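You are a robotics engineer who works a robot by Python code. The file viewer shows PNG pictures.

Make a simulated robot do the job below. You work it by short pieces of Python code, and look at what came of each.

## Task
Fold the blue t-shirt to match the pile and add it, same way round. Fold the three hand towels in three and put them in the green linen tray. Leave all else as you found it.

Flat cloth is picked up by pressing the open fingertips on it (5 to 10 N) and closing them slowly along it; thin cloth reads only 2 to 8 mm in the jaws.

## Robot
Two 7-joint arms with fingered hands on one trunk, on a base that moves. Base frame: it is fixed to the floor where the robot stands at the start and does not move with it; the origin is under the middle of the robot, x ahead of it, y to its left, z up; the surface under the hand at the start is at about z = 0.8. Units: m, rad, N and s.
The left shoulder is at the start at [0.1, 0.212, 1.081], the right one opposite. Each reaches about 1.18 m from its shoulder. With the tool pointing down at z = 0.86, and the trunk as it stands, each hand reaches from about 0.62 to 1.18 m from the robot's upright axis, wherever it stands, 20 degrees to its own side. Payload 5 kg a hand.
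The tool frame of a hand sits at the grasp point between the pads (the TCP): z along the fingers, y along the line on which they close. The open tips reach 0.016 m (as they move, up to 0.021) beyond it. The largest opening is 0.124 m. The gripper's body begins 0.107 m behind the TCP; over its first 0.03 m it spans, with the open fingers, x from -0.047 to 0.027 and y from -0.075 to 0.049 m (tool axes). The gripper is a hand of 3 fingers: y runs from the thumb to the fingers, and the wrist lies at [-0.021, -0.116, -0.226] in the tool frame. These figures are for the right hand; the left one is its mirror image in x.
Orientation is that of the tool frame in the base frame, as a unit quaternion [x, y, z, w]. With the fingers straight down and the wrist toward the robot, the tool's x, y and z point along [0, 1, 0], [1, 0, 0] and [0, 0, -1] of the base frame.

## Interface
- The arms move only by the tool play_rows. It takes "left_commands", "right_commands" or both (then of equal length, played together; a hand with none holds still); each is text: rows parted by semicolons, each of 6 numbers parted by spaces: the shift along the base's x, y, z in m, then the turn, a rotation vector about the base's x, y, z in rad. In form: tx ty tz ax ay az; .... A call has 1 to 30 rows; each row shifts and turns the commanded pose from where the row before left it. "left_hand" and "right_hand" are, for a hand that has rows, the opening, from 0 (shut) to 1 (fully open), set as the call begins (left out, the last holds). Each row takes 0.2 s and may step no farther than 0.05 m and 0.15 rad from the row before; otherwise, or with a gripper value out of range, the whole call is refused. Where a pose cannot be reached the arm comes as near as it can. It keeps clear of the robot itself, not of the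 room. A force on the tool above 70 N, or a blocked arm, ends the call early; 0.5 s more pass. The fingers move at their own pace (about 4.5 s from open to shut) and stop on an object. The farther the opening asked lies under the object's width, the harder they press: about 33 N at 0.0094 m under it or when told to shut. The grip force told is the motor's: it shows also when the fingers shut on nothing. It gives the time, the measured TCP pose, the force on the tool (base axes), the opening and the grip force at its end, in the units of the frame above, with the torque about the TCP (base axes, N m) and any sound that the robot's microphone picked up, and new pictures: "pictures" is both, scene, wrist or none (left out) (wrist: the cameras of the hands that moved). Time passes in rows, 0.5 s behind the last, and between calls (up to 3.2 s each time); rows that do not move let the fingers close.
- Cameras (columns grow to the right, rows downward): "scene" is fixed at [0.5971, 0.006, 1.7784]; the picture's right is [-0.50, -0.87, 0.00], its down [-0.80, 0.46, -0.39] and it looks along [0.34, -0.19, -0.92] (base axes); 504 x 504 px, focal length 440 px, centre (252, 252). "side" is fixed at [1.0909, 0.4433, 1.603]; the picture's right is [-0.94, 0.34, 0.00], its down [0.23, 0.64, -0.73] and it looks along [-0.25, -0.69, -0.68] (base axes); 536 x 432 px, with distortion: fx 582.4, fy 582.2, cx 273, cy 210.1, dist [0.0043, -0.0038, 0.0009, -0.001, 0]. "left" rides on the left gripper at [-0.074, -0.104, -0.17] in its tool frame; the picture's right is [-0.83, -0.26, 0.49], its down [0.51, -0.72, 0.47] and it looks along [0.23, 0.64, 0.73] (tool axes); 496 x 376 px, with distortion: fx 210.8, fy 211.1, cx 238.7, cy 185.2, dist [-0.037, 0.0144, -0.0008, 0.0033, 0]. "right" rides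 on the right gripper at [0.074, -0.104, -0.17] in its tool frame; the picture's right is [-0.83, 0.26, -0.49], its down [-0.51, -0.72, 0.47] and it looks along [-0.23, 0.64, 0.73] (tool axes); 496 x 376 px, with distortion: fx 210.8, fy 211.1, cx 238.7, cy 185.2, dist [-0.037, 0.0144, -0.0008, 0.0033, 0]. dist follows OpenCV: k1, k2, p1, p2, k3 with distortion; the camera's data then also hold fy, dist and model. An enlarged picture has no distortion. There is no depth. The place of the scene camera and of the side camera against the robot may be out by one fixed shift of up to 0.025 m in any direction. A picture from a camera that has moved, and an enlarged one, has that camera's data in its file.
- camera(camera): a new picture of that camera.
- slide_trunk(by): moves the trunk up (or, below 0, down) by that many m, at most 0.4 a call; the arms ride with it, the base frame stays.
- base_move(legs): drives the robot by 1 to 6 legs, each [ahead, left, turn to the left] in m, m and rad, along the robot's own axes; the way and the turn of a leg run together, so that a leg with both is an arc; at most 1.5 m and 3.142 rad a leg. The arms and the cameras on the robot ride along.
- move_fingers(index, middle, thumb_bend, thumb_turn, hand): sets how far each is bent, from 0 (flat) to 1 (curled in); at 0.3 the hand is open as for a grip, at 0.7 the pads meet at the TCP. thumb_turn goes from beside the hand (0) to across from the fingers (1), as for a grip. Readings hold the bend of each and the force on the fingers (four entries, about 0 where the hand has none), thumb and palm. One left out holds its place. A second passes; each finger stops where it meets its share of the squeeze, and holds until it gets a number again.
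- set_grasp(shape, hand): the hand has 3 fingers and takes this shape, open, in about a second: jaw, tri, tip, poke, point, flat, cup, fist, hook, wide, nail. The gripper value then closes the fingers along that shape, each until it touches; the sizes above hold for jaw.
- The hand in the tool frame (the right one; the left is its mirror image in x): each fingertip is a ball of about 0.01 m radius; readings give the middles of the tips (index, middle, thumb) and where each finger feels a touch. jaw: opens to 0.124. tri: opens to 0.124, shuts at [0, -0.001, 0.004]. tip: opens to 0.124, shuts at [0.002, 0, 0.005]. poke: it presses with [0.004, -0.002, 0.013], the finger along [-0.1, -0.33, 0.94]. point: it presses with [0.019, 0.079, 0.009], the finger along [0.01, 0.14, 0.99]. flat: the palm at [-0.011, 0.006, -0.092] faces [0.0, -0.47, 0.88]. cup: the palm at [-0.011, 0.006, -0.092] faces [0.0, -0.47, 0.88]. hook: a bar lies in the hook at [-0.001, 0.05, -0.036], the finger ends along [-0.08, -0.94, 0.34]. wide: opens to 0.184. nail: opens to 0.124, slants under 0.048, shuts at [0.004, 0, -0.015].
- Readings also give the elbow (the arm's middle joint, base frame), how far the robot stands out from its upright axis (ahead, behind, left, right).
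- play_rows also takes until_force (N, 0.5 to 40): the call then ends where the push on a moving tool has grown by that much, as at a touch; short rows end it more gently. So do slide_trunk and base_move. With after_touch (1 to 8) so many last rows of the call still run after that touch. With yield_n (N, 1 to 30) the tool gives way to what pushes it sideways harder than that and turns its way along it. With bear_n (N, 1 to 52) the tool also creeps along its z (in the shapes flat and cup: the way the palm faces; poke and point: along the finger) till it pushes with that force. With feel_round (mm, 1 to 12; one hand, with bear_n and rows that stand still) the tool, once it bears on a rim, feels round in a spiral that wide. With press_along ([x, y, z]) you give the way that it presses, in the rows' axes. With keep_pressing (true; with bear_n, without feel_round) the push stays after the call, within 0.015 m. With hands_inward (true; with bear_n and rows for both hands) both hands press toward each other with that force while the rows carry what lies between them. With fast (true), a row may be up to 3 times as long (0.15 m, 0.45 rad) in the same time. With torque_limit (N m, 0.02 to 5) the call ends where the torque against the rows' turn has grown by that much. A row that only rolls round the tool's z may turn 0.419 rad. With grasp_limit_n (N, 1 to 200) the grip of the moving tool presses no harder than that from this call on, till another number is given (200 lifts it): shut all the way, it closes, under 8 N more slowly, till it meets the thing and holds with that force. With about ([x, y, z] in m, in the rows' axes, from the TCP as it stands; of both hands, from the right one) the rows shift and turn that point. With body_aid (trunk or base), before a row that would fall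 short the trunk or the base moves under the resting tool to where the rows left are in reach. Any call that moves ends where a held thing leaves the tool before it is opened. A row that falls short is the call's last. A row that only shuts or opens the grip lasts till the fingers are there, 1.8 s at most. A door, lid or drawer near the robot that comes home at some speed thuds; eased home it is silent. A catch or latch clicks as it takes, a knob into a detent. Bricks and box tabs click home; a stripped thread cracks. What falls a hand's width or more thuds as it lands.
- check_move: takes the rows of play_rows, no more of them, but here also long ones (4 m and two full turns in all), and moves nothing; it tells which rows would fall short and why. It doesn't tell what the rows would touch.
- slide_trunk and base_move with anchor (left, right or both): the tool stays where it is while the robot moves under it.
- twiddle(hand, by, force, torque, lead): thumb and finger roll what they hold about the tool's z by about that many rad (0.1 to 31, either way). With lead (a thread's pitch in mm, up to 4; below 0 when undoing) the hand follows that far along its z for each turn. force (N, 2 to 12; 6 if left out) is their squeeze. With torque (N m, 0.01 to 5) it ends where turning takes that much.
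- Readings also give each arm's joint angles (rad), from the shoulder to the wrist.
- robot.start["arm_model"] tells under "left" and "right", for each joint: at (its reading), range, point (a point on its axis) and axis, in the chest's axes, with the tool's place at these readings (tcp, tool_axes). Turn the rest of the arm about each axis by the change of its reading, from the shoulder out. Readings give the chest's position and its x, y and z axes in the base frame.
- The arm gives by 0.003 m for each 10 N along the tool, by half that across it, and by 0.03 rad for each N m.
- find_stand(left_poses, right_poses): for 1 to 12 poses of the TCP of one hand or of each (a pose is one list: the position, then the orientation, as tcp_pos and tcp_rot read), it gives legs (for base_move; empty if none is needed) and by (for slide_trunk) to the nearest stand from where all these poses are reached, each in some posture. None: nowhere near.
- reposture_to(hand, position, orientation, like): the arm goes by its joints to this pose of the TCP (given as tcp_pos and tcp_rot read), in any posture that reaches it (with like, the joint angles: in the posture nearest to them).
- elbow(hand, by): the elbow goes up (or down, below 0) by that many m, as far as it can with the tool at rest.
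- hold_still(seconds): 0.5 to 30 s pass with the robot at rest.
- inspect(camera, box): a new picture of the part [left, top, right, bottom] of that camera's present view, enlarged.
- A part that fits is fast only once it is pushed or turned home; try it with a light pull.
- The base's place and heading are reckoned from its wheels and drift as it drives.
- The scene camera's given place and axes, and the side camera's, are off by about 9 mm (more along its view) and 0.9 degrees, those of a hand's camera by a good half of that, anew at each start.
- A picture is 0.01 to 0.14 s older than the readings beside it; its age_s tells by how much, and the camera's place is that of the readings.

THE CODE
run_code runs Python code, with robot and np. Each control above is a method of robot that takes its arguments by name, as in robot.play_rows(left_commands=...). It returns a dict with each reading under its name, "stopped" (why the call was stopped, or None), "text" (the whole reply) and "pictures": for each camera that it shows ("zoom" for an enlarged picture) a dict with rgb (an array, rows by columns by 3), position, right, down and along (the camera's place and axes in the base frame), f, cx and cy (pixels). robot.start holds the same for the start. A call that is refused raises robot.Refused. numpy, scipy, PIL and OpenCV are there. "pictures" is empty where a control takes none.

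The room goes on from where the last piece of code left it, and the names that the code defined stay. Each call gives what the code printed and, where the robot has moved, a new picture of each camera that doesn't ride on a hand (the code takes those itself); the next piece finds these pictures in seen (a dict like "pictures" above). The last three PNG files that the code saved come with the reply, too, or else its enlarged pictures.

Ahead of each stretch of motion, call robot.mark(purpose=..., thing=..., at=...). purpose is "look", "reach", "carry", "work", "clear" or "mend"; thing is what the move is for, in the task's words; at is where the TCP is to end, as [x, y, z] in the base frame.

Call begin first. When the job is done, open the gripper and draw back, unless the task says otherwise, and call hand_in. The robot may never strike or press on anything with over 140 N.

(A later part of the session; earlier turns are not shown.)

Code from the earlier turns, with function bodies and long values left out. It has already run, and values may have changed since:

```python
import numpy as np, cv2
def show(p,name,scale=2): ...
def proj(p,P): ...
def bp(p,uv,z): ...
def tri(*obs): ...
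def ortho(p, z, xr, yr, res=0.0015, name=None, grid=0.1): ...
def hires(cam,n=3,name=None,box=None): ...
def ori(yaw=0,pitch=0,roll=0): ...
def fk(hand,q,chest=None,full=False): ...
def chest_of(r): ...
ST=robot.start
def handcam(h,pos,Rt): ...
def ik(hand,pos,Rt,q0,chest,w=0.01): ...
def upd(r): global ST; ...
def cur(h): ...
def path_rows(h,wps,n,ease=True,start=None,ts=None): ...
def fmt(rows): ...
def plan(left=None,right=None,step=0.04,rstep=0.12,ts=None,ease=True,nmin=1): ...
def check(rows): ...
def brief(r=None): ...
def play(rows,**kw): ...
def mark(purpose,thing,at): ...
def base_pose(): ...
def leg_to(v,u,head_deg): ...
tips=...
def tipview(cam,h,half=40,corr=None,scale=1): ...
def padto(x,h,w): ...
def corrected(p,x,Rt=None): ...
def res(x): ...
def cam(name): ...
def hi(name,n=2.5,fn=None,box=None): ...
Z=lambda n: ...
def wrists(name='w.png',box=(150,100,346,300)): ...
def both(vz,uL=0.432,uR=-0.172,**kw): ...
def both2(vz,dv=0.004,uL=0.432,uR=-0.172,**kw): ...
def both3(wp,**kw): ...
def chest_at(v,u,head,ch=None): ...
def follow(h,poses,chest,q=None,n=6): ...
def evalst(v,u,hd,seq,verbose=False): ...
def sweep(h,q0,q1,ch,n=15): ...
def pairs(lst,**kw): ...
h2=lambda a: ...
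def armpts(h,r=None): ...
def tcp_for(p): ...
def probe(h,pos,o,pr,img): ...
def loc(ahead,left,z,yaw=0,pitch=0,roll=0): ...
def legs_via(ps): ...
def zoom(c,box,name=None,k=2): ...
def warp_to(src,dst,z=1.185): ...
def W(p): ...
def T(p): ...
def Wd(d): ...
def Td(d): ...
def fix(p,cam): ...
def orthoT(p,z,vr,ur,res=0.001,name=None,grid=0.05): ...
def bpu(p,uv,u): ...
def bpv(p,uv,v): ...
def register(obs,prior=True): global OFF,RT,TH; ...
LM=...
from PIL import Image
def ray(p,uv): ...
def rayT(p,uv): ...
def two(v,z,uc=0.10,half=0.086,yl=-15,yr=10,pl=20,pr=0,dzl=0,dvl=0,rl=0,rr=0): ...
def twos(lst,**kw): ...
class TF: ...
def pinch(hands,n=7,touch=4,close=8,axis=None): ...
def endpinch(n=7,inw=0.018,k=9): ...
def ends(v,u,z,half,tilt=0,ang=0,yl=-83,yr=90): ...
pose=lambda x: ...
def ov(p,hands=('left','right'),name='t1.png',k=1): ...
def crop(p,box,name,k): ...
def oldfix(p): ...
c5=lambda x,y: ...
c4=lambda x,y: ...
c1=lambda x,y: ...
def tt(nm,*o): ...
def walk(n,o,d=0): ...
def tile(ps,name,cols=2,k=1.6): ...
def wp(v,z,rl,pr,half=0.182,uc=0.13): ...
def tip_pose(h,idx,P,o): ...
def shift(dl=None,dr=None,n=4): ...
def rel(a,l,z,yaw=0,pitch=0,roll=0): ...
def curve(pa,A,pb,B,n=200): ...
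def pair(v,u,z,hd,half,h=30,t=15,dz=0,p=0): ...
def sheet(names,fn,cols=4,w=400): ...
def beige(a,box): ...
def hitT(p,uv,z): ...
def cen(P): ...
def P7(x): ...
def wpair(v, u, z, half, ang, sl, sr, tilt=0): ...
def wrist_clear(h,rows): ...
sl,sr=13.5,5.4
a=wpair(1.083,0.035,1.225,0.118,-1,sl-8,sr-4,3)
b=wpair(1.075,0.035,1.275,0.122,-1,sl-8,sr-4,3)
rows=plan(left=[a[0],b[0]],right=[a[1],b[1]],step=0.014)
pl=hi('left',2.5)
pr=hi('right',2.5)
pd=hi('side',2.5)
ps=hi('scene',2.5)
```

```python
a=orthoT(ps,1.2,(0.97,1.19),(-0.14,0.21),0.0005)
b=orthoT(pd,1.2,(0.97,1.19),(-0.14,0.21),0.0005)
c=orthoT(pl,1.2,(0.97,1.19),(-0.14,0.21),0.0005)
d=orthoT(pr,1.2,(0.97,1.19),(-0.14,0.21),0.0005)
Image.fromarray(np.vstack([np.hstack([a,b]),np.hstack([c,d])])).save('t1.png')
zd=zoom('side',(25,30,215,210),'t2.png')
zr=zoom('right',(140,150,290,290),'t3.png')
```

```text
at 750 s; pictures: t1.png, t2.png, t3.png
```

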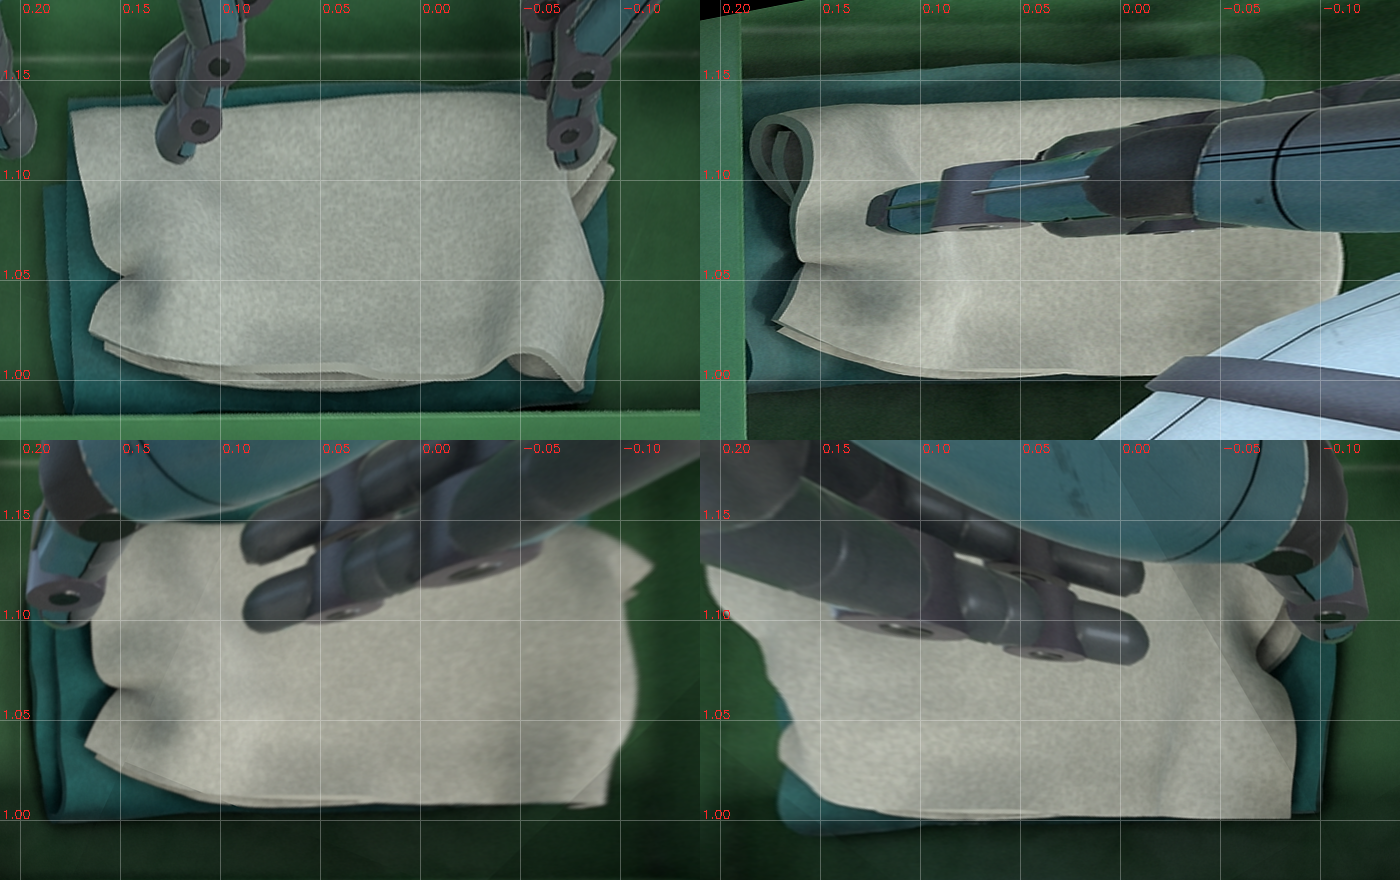

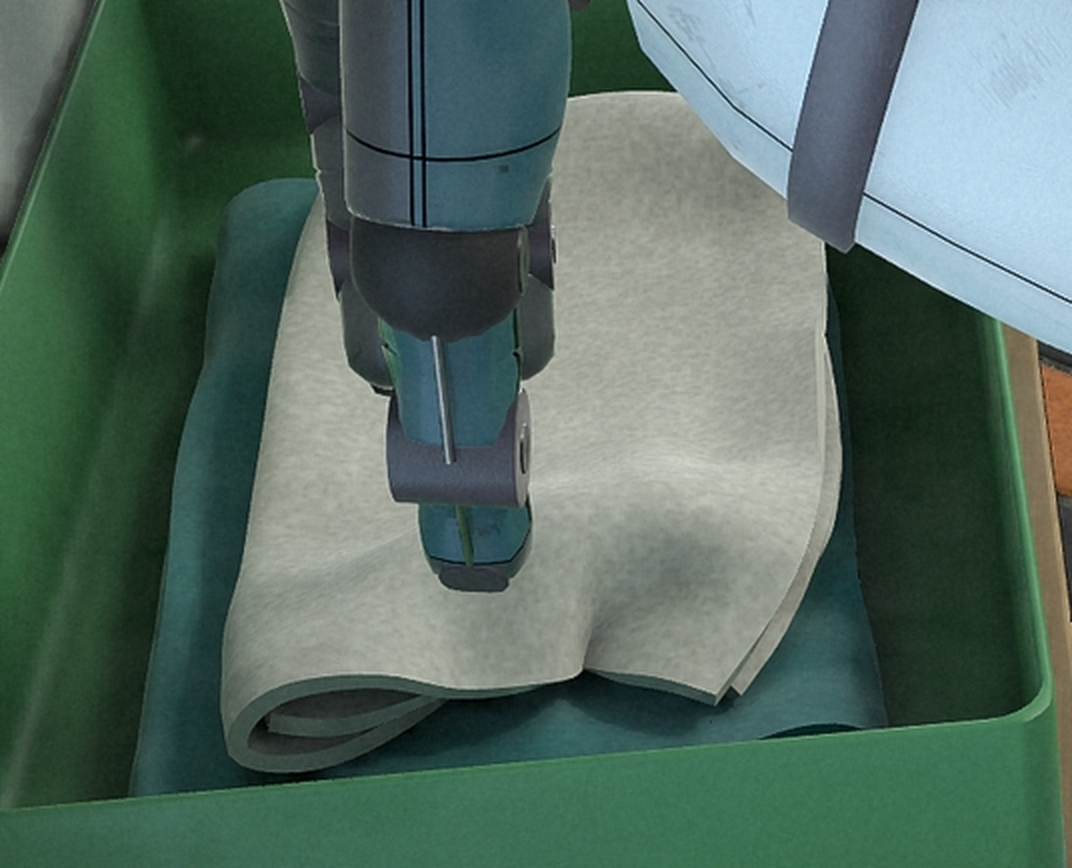

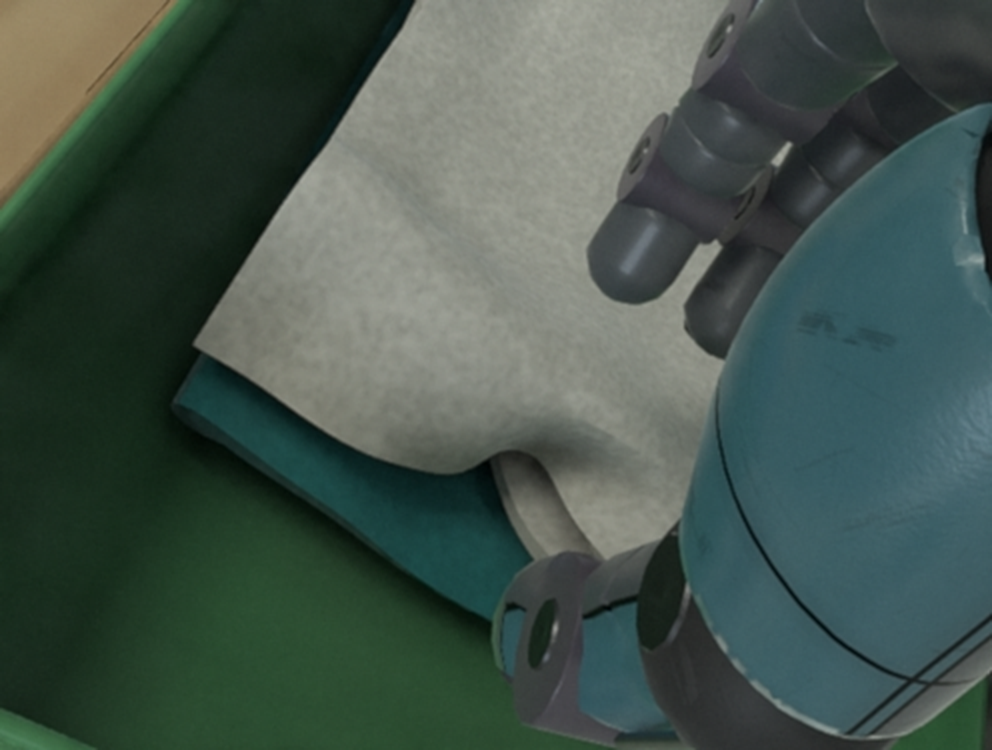

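```python
print(ST['stands out'],ST['trunk travel left (down, up)'],ST['chest position'])
def front(v,u,z,half,pitch,yw=15,ang=0):
    a=np.radians(ang); d=np.array([-np.sin(a),np.cos(a),0])*half; c=np.array([v,u,z])
    return (W(c+d),ori(ang-yw,pitch)),(W(c-d),ori(ang+yw,pitch))
for pt_ in(60,75):
  for yw in(15,30,45):
    a,b=front(0.47,0.035,0.81,0.10,pt_,yw); c,d=ends(0.51,0.035,0.824,0.08,0,0,-88,90)
    r=robot.find_stand(left_poses=[P7(a),P7(c)],right_poses=[P7(b),P7(d)]); print(pt_,yw,r['text'].replace('\n',' '))
a,b=front(1.04,0.035,1.235,0.1,35); c,d=front(1.125,0.035,1.32,0.1,35)
print(robot.find_stand(left_poses=[P7(a),P7(c)],right_poses=[P7(b),P7(d)])['text'])
```

```text
[0.99, 0.26, 0.46, 0.36] [-0.474, 0.089] [0.2414, -0.0715, 1.2912]
60 15 legs: [] by: 0.0
60 30 legs: [] by: 0.0
60 45 legs: [] by: 0.0
75 15 legs: [] by: 0.0
75 30 legs: [] by: 0.0
75 45 legs: [] by: 0.0
legs: []
by: 0.0
at 750 s; pictures: scene, side
```

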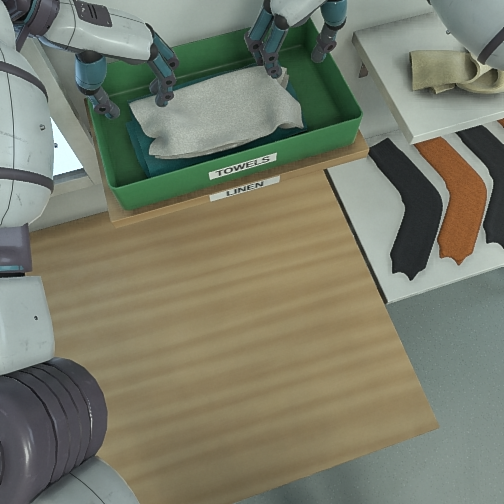

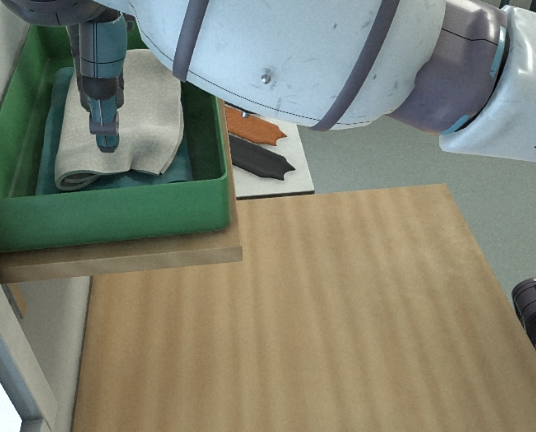

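```python
L=(W([1.074,0.134,1.214]),ori(-88,0,3)); R=(W([1.072,-0.058,1.214]),ori(90,0,-3))
L2=(W([1.075,0.140,1.25]),L[1]); R2=(W([1.072,-0.066,1.25]),R[1])
mark('mend','white hand towel, tucked ends',R[0])
play(plan(left=[L2,L],right=[R2,R],step=0.012),left_hand=0.52,right_hand=0.52); brief()
for h in('left','right'): print(h,T(tips(h)).round(4))
pl=hi('left',2.5); pr=hi('right',2.5)
ov(pl,('left',),'t1.png'); ov(pr,('right',),'t2.png'); z=zoom('scene',(100,40,340,200),'t3.png')
```

```text
t 751.8 stopped: None
  left T [1.073  0.1336 1.2146] yaw,roll,-pitch [-87.7   2.8  -0. ] F [0.1, 0.6, 1.5] w 0.0631 g 0.1 elbowT [0.67 0.35 1.32]
  right T [ 1.0719 -0.0582  1.2138] yaw,roll,-pitch [89.9 -2.8  0.1] F [-0.4, 0.1, 0.7] w 0.0623 g 0.0 elbowT [ 0.67 -0.32  1.37]
left [[1.0659 0.0928 1.2094]
 [1.0902 0.0926 1.2097]
 [1.0714 0.1771 1.2117]]
right [[ 1.0646 -0.0162  1.2083]
 [ 1.0884 -0.0164  1.21  ]
 [ 1.0715 -0.1014  1.2095]]
at 752 s; pictures: scene, side, t1.png, t2.png, t3.png
```

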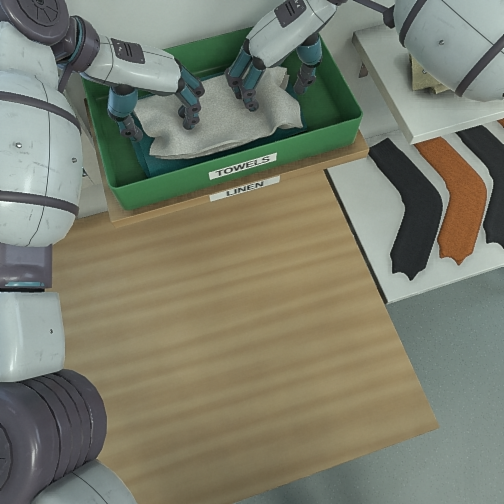

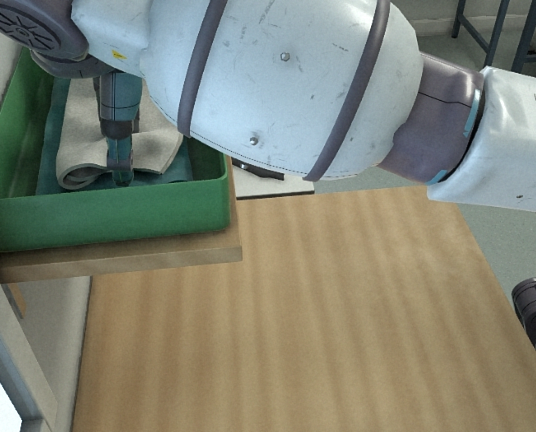

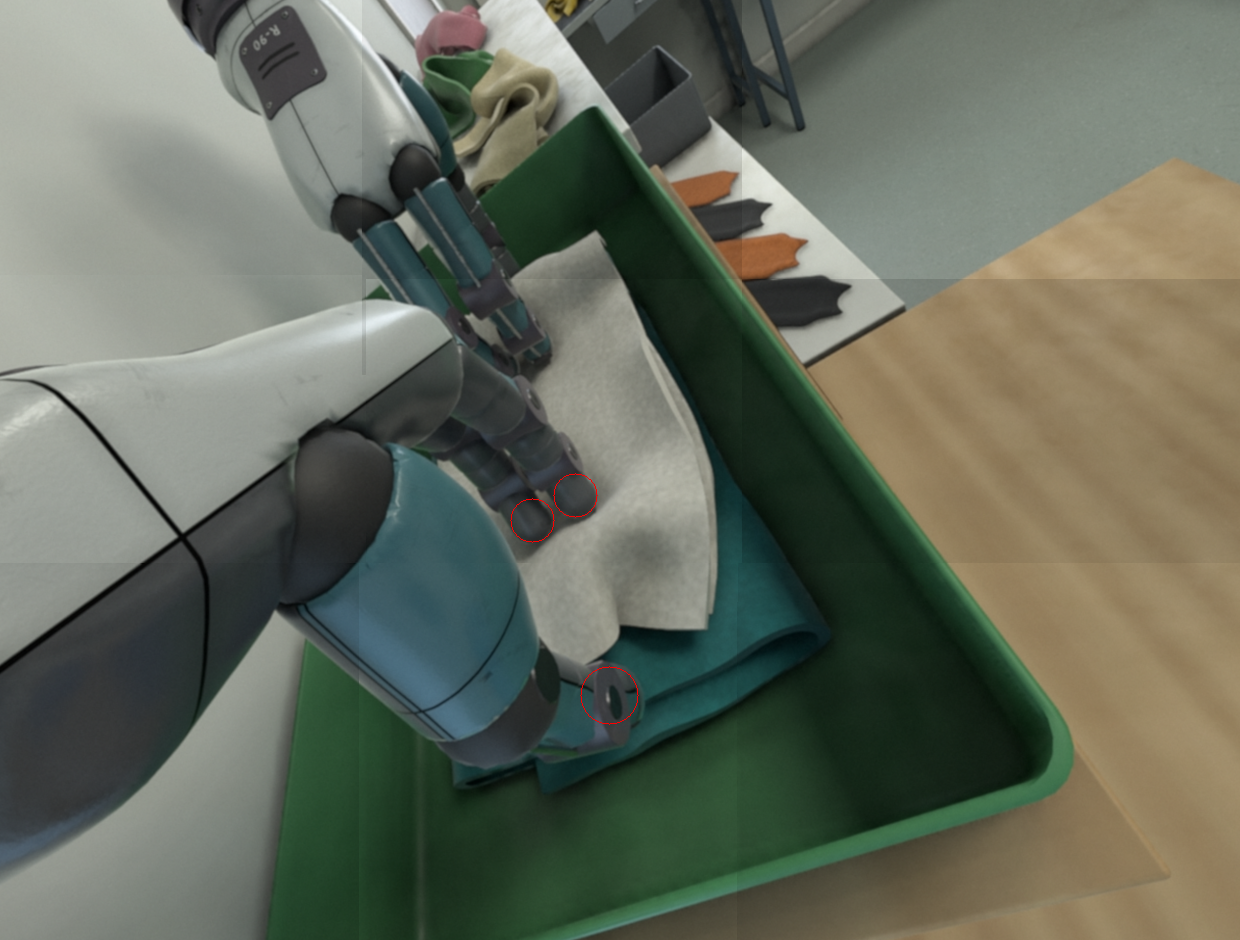

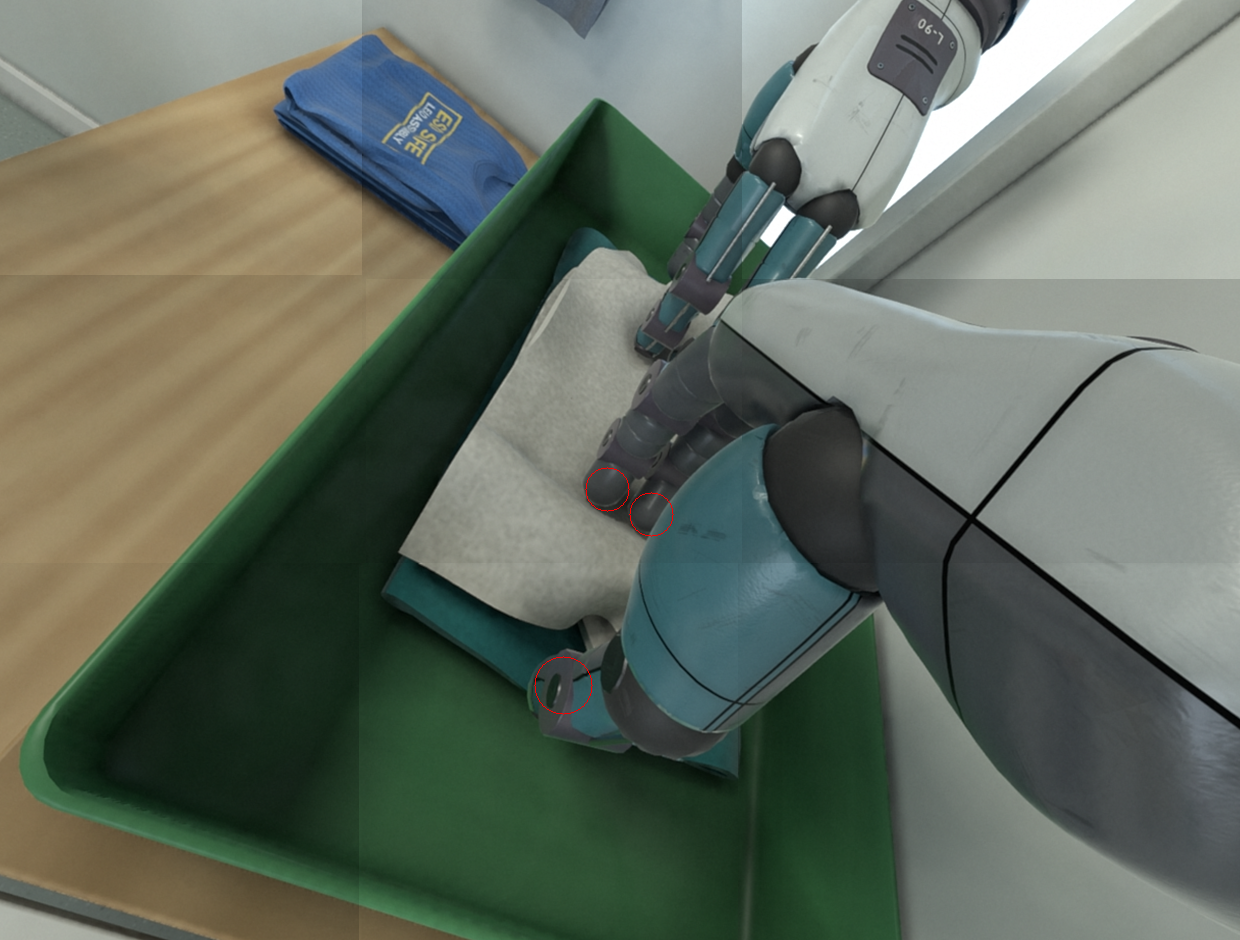

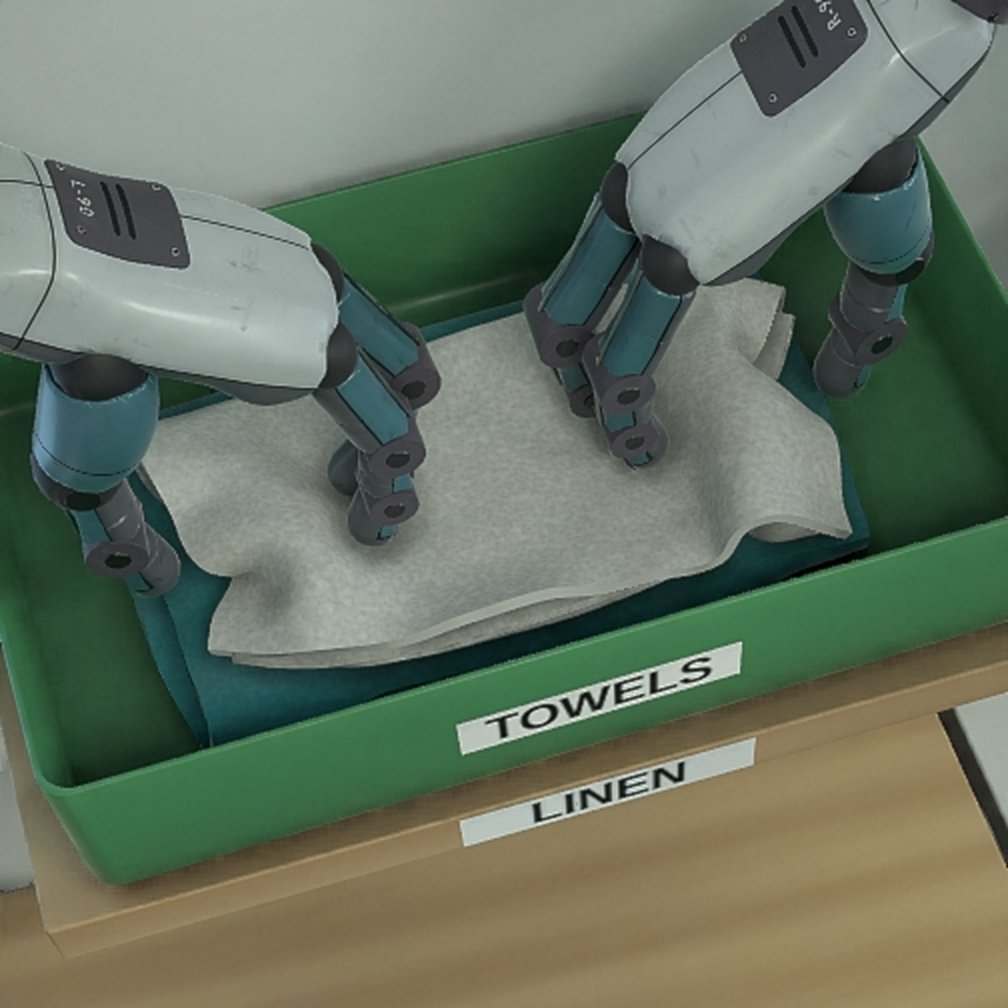

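```python
L=(W([1.074,0.132,1.2095]),ori(-88,6,3)); R=(W([1.072,-0.056,1.209]),ori(90,6,-3))
play(plan(left=[L],right=[R],nmin=3)); brief()
rows=plan(left=[(W([1.074,0.116,1.2085]),L[1])],right=[(W([1.072,-0.040,1.208]),R[1])],nmin=10,ease=False)
rows={h:np.vstack([x,Z(2)]) for h,x in rows.items()}
play(rows,left_hand=0,right_hand=0); brief()
pl=hi('left',2.5); pr=hi('right',2.5)
show(pl,'t1.png',1); show(pr,'t2.png',1); z=zoom('scene',(100,40,340,200),'t3.png')
```

```text
t 753.7 stopped: None
  left T [1.0746 0.1325 1.2085] yaw,roll,-pitch [-87.9   3.2  -6.1] F [0.2, 0.3, 1.5] w 0.0646 g 0.0 elbowT [0.66 0.36 1.3 ]
  right T [ 1.0727 -0.0563  1.2085] yaw,roll,-pitch [89.9 -3.  -6. ] F [-0.9, 0.1, 0.8] w 0.0623 g 0.1 elbowT [ 0.67 -0.33  1.36]
t 756.7 stopped: None
  left T [1.0739 0.1153 1.2088] yaw,roll,-pitch [-87.9   2.9  -6.2] F [-0.5, -2.4, 3.2] w 0.0099 g 0.0 elbowT [0.67 0.36 1.3 ]
  right T [ 1.0723 -0.0384  1.2077] yaw,roll,-pitch [89.9 -3.1 -6.1] F [1.2, 3.6, 2.5] w 0.0103 g 33.2 elbowT [ 0.67 -0.32  1.36]
at 758 s; pictures: scene, side, t1.png, t2.png, t3.png
```

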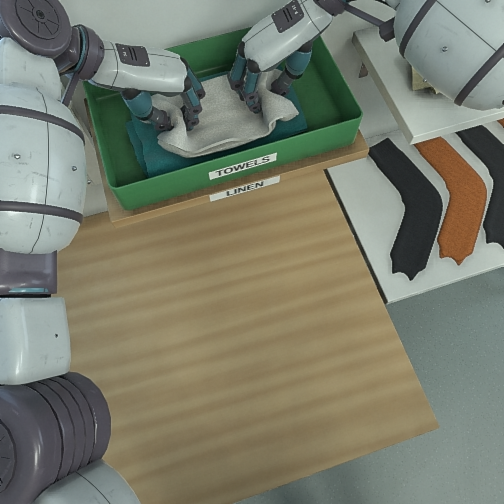

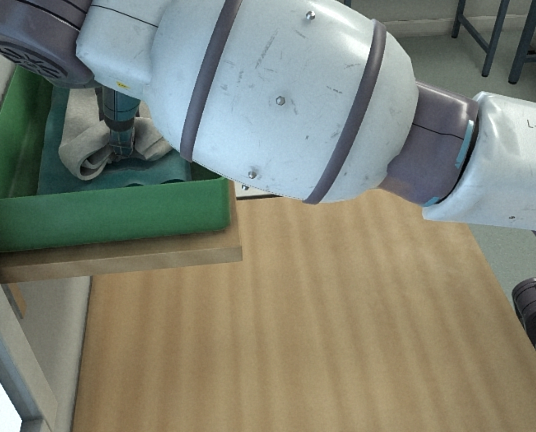

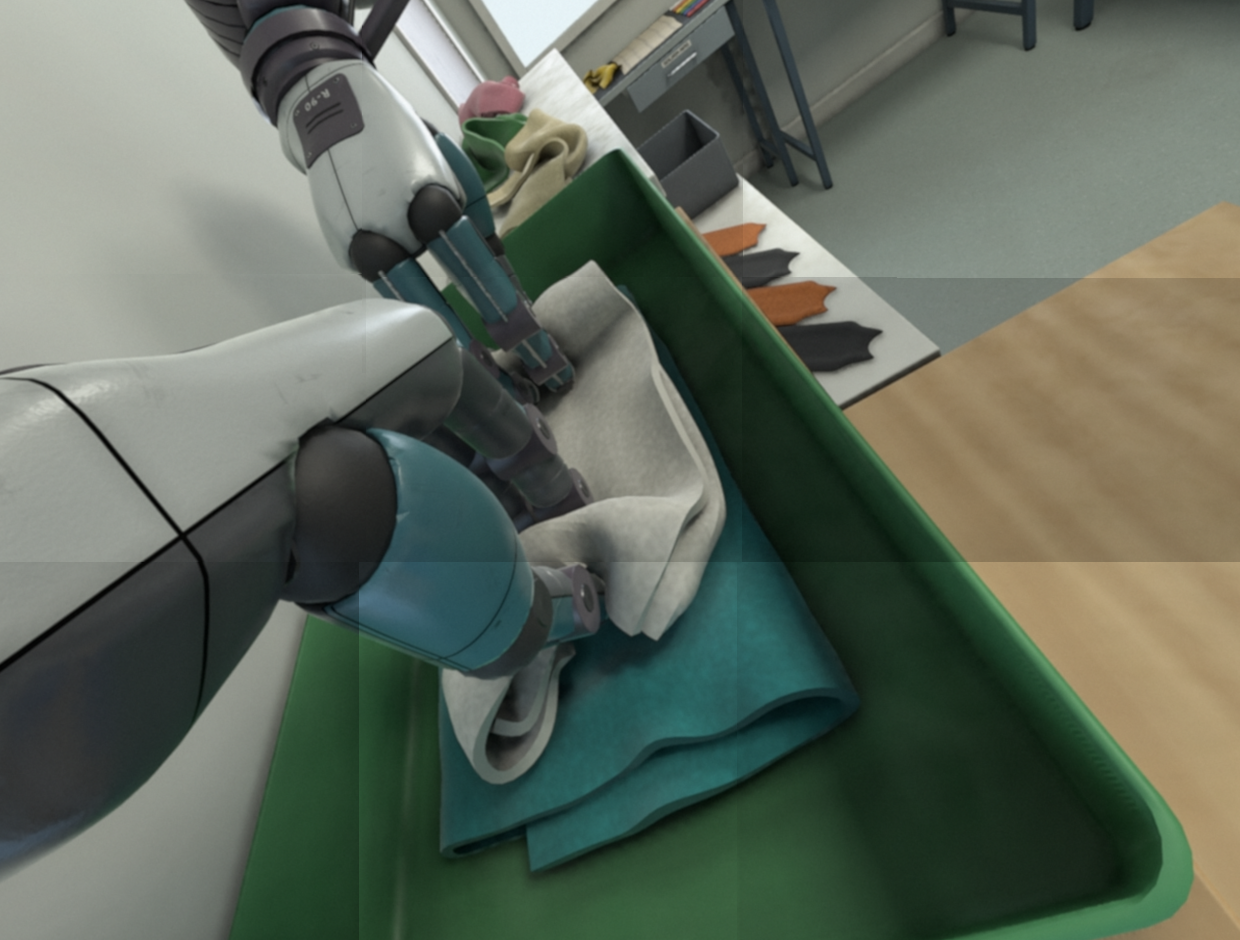

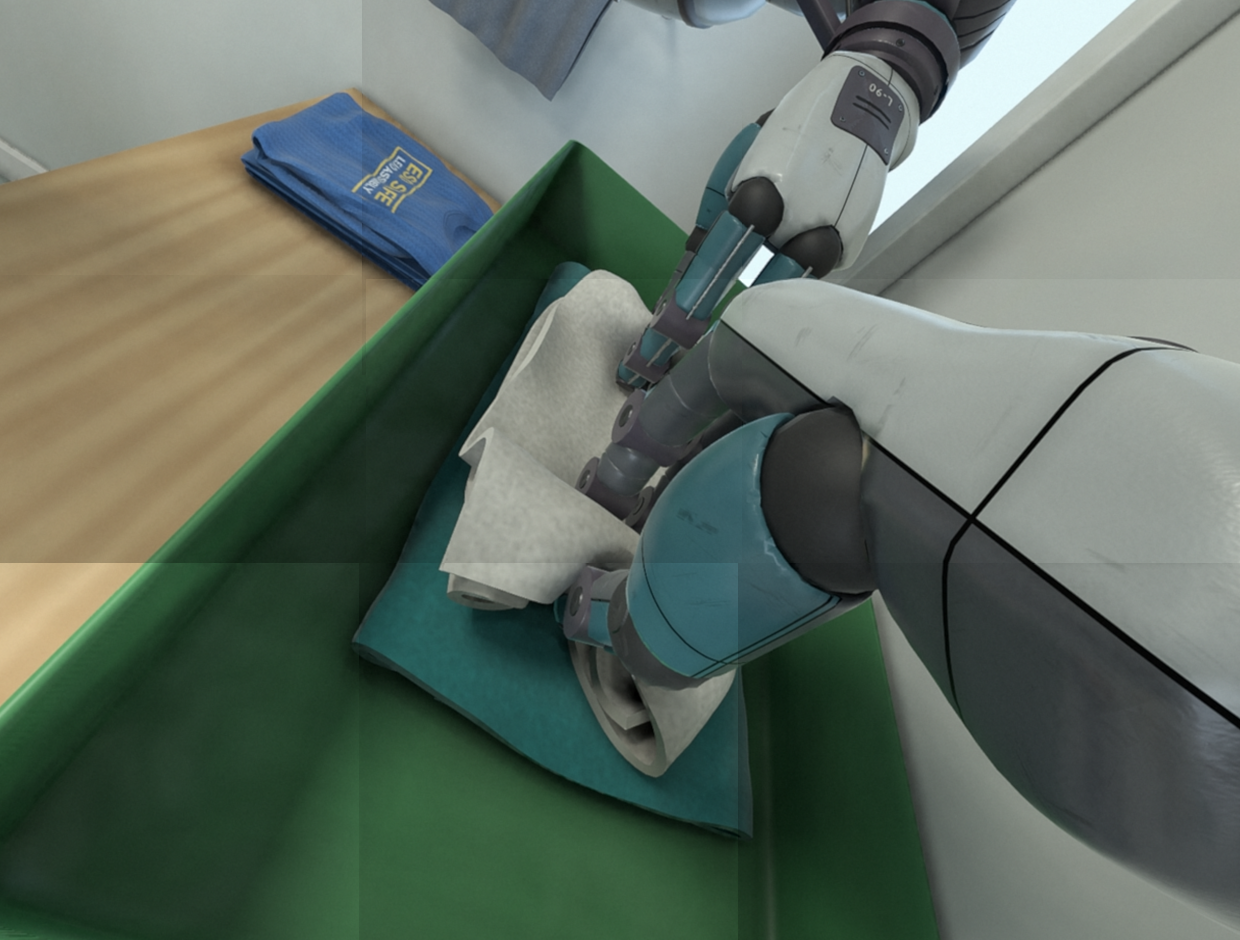

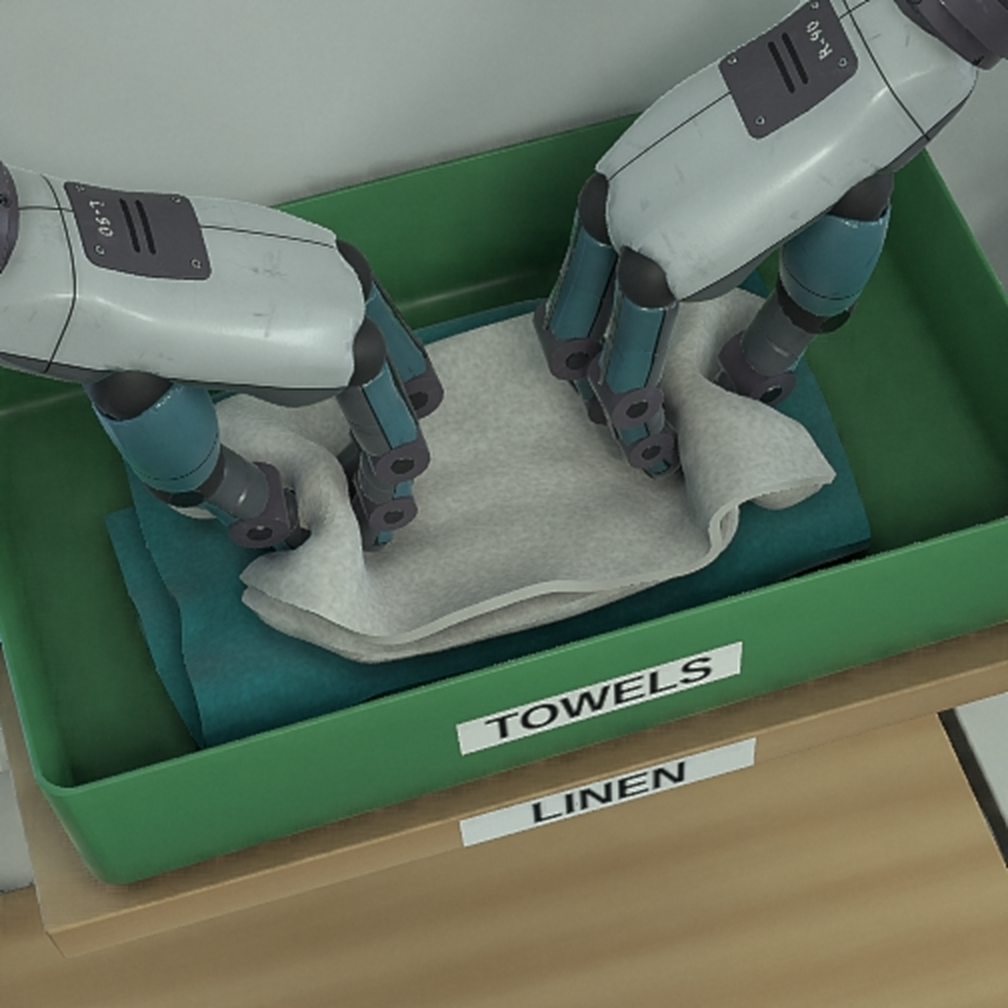

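```python
rows=plan(left=[(W([1.074,0.114,1.218]),L[1]),(W([1.072,0.114,1.27]),L[1])],right=[(W([1.072,-0.038,1.218]),R[1]),(W([1.07,-0.038,1.27]),R[1])],step=0.012)
play(rows); brief()
pl=hi('left',2.5); pr=hi('right',2.5)
show(pl,'t1.png',1); show(pr,'t2.png',1); z=zoom('side',(5,0,215,210),'t3.png')
```

```text
t 759.5 stopped: None
  left T [1.0718 0.1135 1.2694] yaw,roll,-pitch [-88.    3.   -5.8] F [-0.2, -2.1, -0.1] w 0.0068 g 33.5 elbowT [0.67 0.34 1.34]
  right T [ 1.0698 -0.0385  1.2693] yaw,roll,-pitch [90.1 -3.1 -6.2] F [-0.2, 2.1, -0.1] w 0.0087 g 33.1 elbowT [ 0.67 -0.31  1.39]
at 760 s; pictures: scene, side, t1.png, t2.png, t3.png
```

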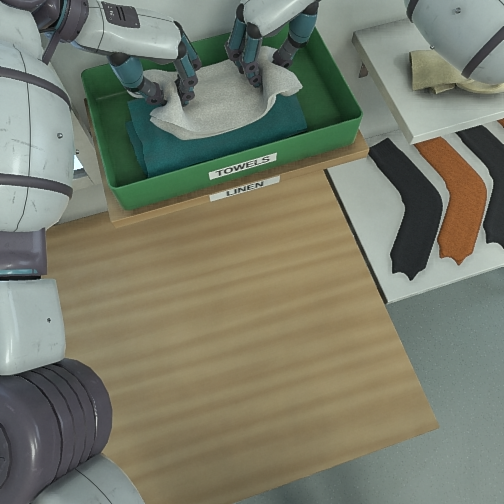

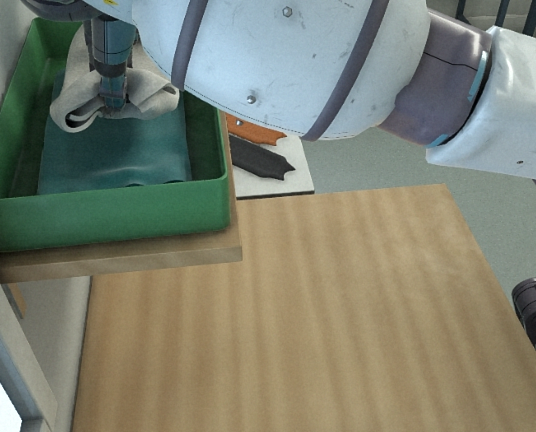

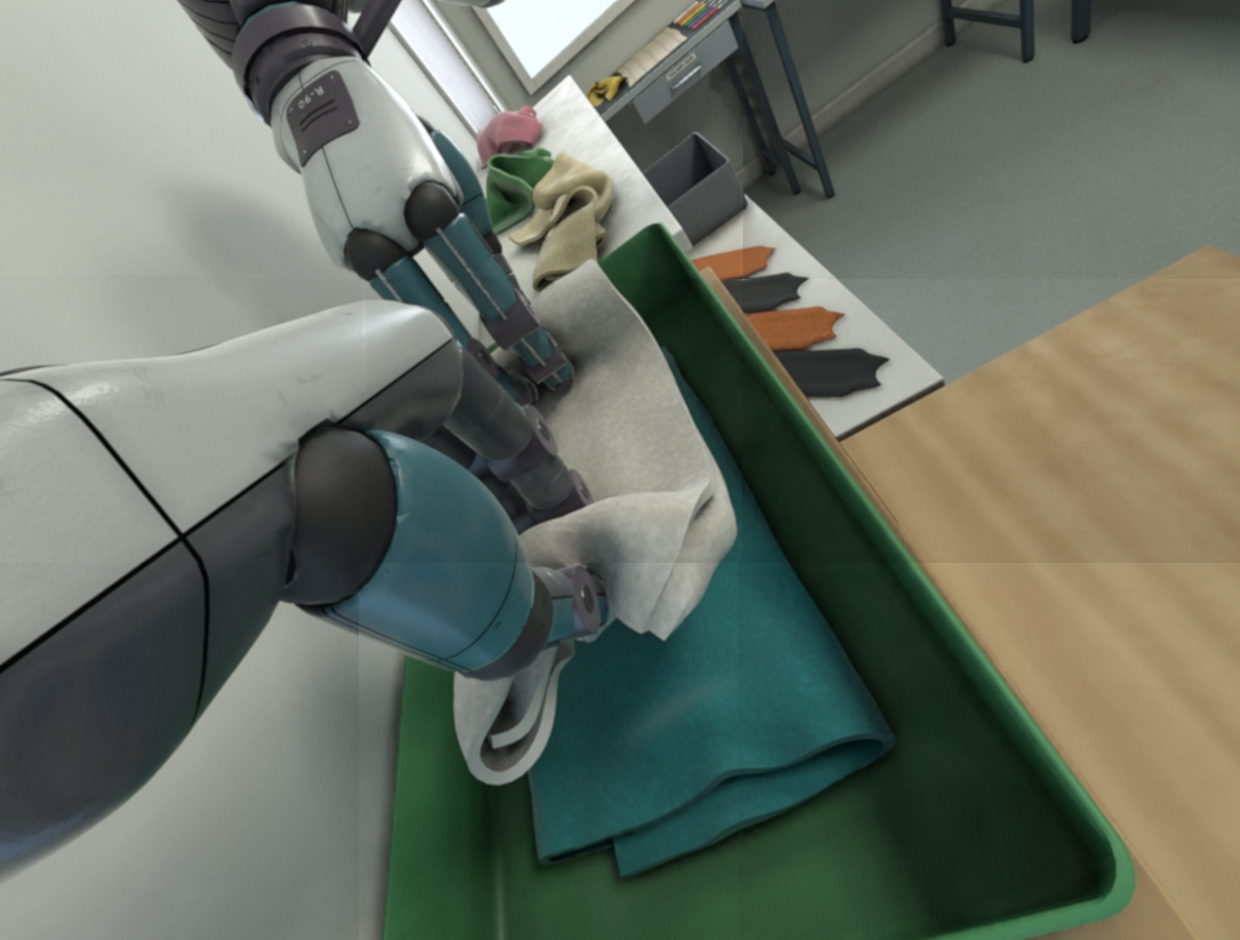

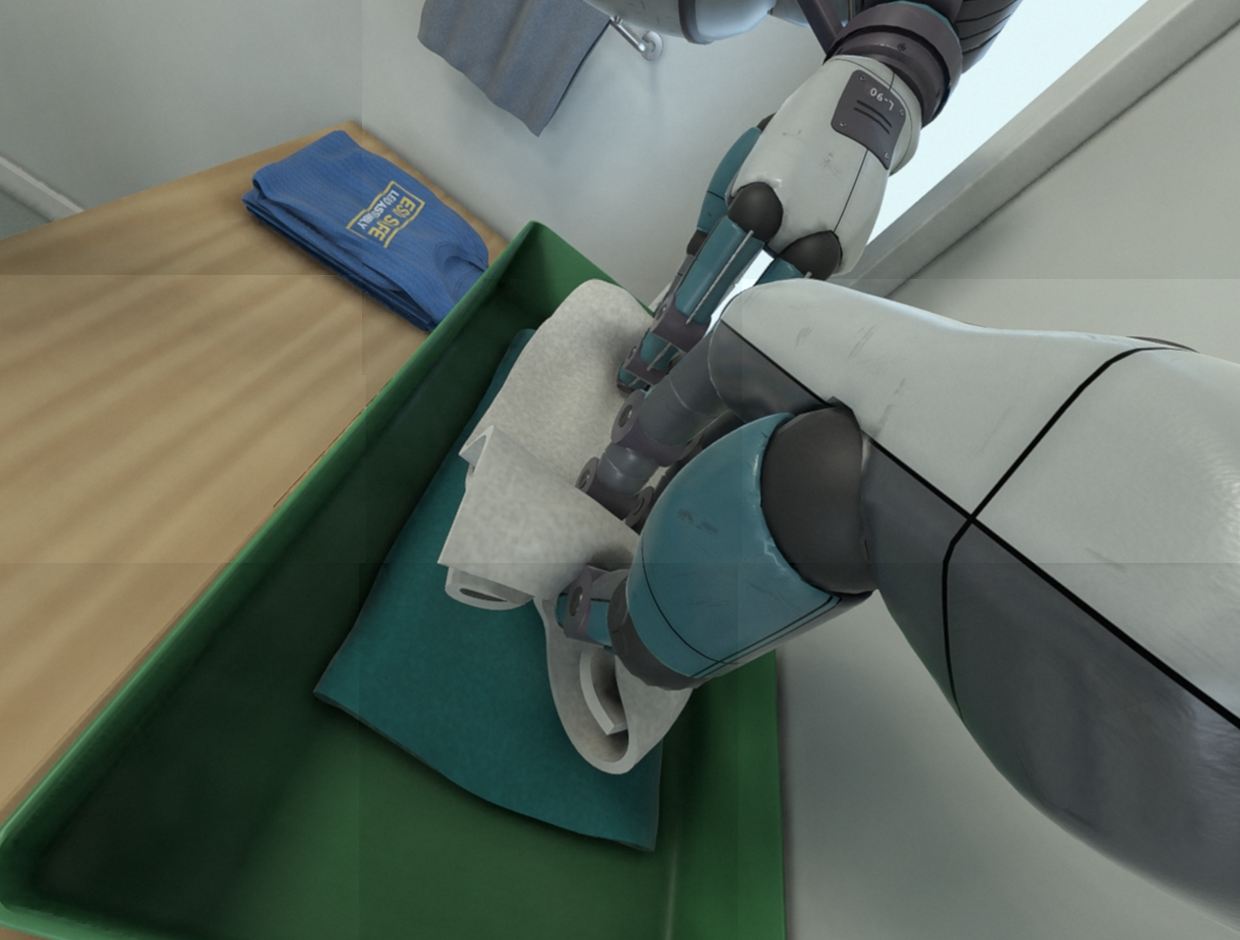

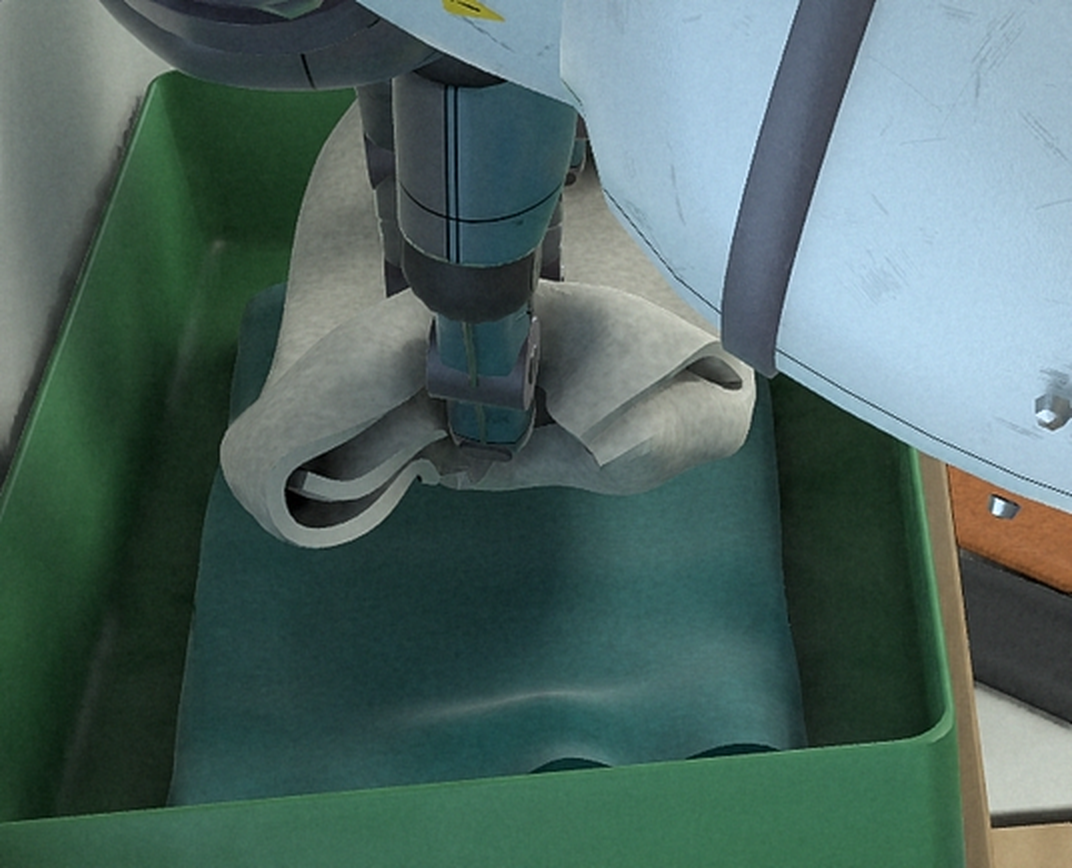

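```python
def wp2(v,u,z,half,pitch=6,tilt=3,ang=0):
    a=np.radians(ang); d=np.array([-np.sin(a),np.cos(a),0])*half; c=np.array([v,u,z])
    return (W(c+d),ori(-88+ang,pitch,tilt)),(W(c-d),ori(90+ang,pitch,-tilt))
mark('mend','white hand towel to the table edge',wp2(0.51,0.035,0.83,0.074)[1][0])
play(twos([wp2(1.06,0.037,1.31,0.074),wp2(0.99,0.037,1.335,0.074)],step=0.025))
upd(robot.base_move(legs=legs_via([(-0.13,0.02,0)])))
brief(); print(base_pose())
seq=[wp2(0.62,0.035,1.15,0.074,4,0),wp2(0.53,0.035,0.92,0.074,0,0),wp2(0.51,0.035,0.83,0.074,0,0)]
print(check(twos(seq,step=0.04)))
a,b=front(0.47,0.035,0.81,0.10,70,20)
print(check(twos(seq+[front(0.42,0.035,0.87,0.12,40,45),(a,b)],step=0.04)))
```

```text
t 764.9 stopped: None
  left T [0.7082 0.1486 1.3357] yaw,roll,-pitch [-87.8   3.1  -5.9] F [0.1, -0.9, -0.2] w 0.0068 g 33.4 elbowT [0.36 0.45 1.34]
  right T [ 0.7094 -0.0006  1.3356] yaw,roll,-pitch [90.5 -3.  -5.7] F [-0.2, 1.6, -0.6] w 0.0087 g 33.3 elbowT [ 0.35 -0.36  1.43]
(array([-0.1307,  0.0163]), np.float64(-0.49006327730918725))
every row is in reach
left fingertips at the last pose, as now bent (base frame): [[0.57, -0.054, 0.825], [0.592, -0.058, 0.825], [0.584, -0.032, 0.827]]
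right fingertips at the last pose, as now bent (base frame): [[0.537, -0.162, 0.825], [0.562, -0.17, 0.825], [0.539, -0.192, 0.827]]
every row is in reach
left fingertips at the last pose, as now bent (base frame): [[0.554, -0.015, 0.826], [0.567, 0.004, 0.825], [0.551, -0.002, 0.803]]
right fingertips at the last pose, as now bent (base frame): [[0.507, -0.183, 0.823], [0.509, -0.209, 0.822], [0.497, -0.194, 0.798]]
at 765 s; pictures: scene, side
```

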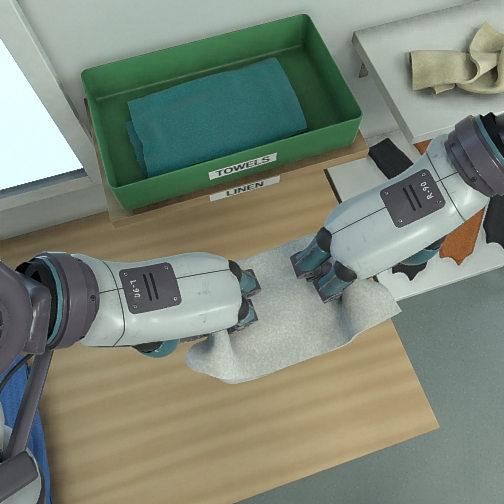

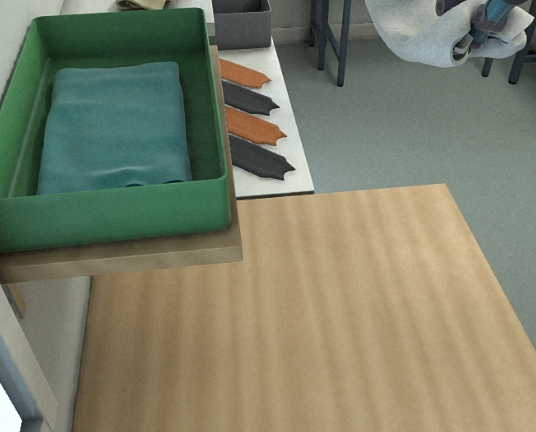

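```python
seq=[wp2(0.62,0.02,1.15,0.074,4,0),wp2(0.535,-0.02,0.94,0.074,1,0),wp2(0.52,-0.025,0.87,0.074,0,0)]
play(twos(seq,step=0.035)); brief()
pl=hi('left',2.5); pr=hi('right',2.5); ps=hi('scene',2.5)
ov(ps,('left','right'),'t1.png'); show(pl,'t2.png',1); show(pr,'t3.png',1)
print(LM)
```

```text
t 769.1 stopped: None
  left T [0.5202 0.0487 0.869 ] yaw,roll,-pitch [-87.8  -0.2  -0.3] F [-0.3, -1.7, 0.5] w 0.0065 g 33.1 elbowT [0.27 0.52 1.12]
  right T [ 0.5204 -0.0984  0.8693] yaw,roll,-pitch [90.   0.1 -0.6] F [-0.3, 2.0, -0.2] w 0.008 g 33.1 elbowT [ 0.27 -0.53  1.24]
{'wshelf FL': array([ 0.946, -0.266,  1.163]), 'lshelf FR': array([ 0.946, -0.183,  1.163]), 'lshelf FL': array([0.951, 0.252, 1.164]), 'table BR': array([ 1.195, -0.226,  0.8  ]), 'table FR': array([ 0.484, -0.224,  0.8  ]), 'wtable FL': array([ 0.761, -0.239,  0.797]), 'sock1 toe': array([ 0.7909, -0.3115,  0.8   ]), 'sock2 toe': array([ 0.7895, -0.4344,  0.8   ]), 'sock1 cuff': array([ 1.1735, -0.4345,  0.8   ]), 'beige': array([ 0.974 , -0.3011,  1.17  ]), 'G1': array([ 1.083, -0.559,  1.191]), 'G2': array([ 1.018, -0.635,  1.168])}
at 770 s; pictures: scene, side, t1.png, t2.png, t3.png
```

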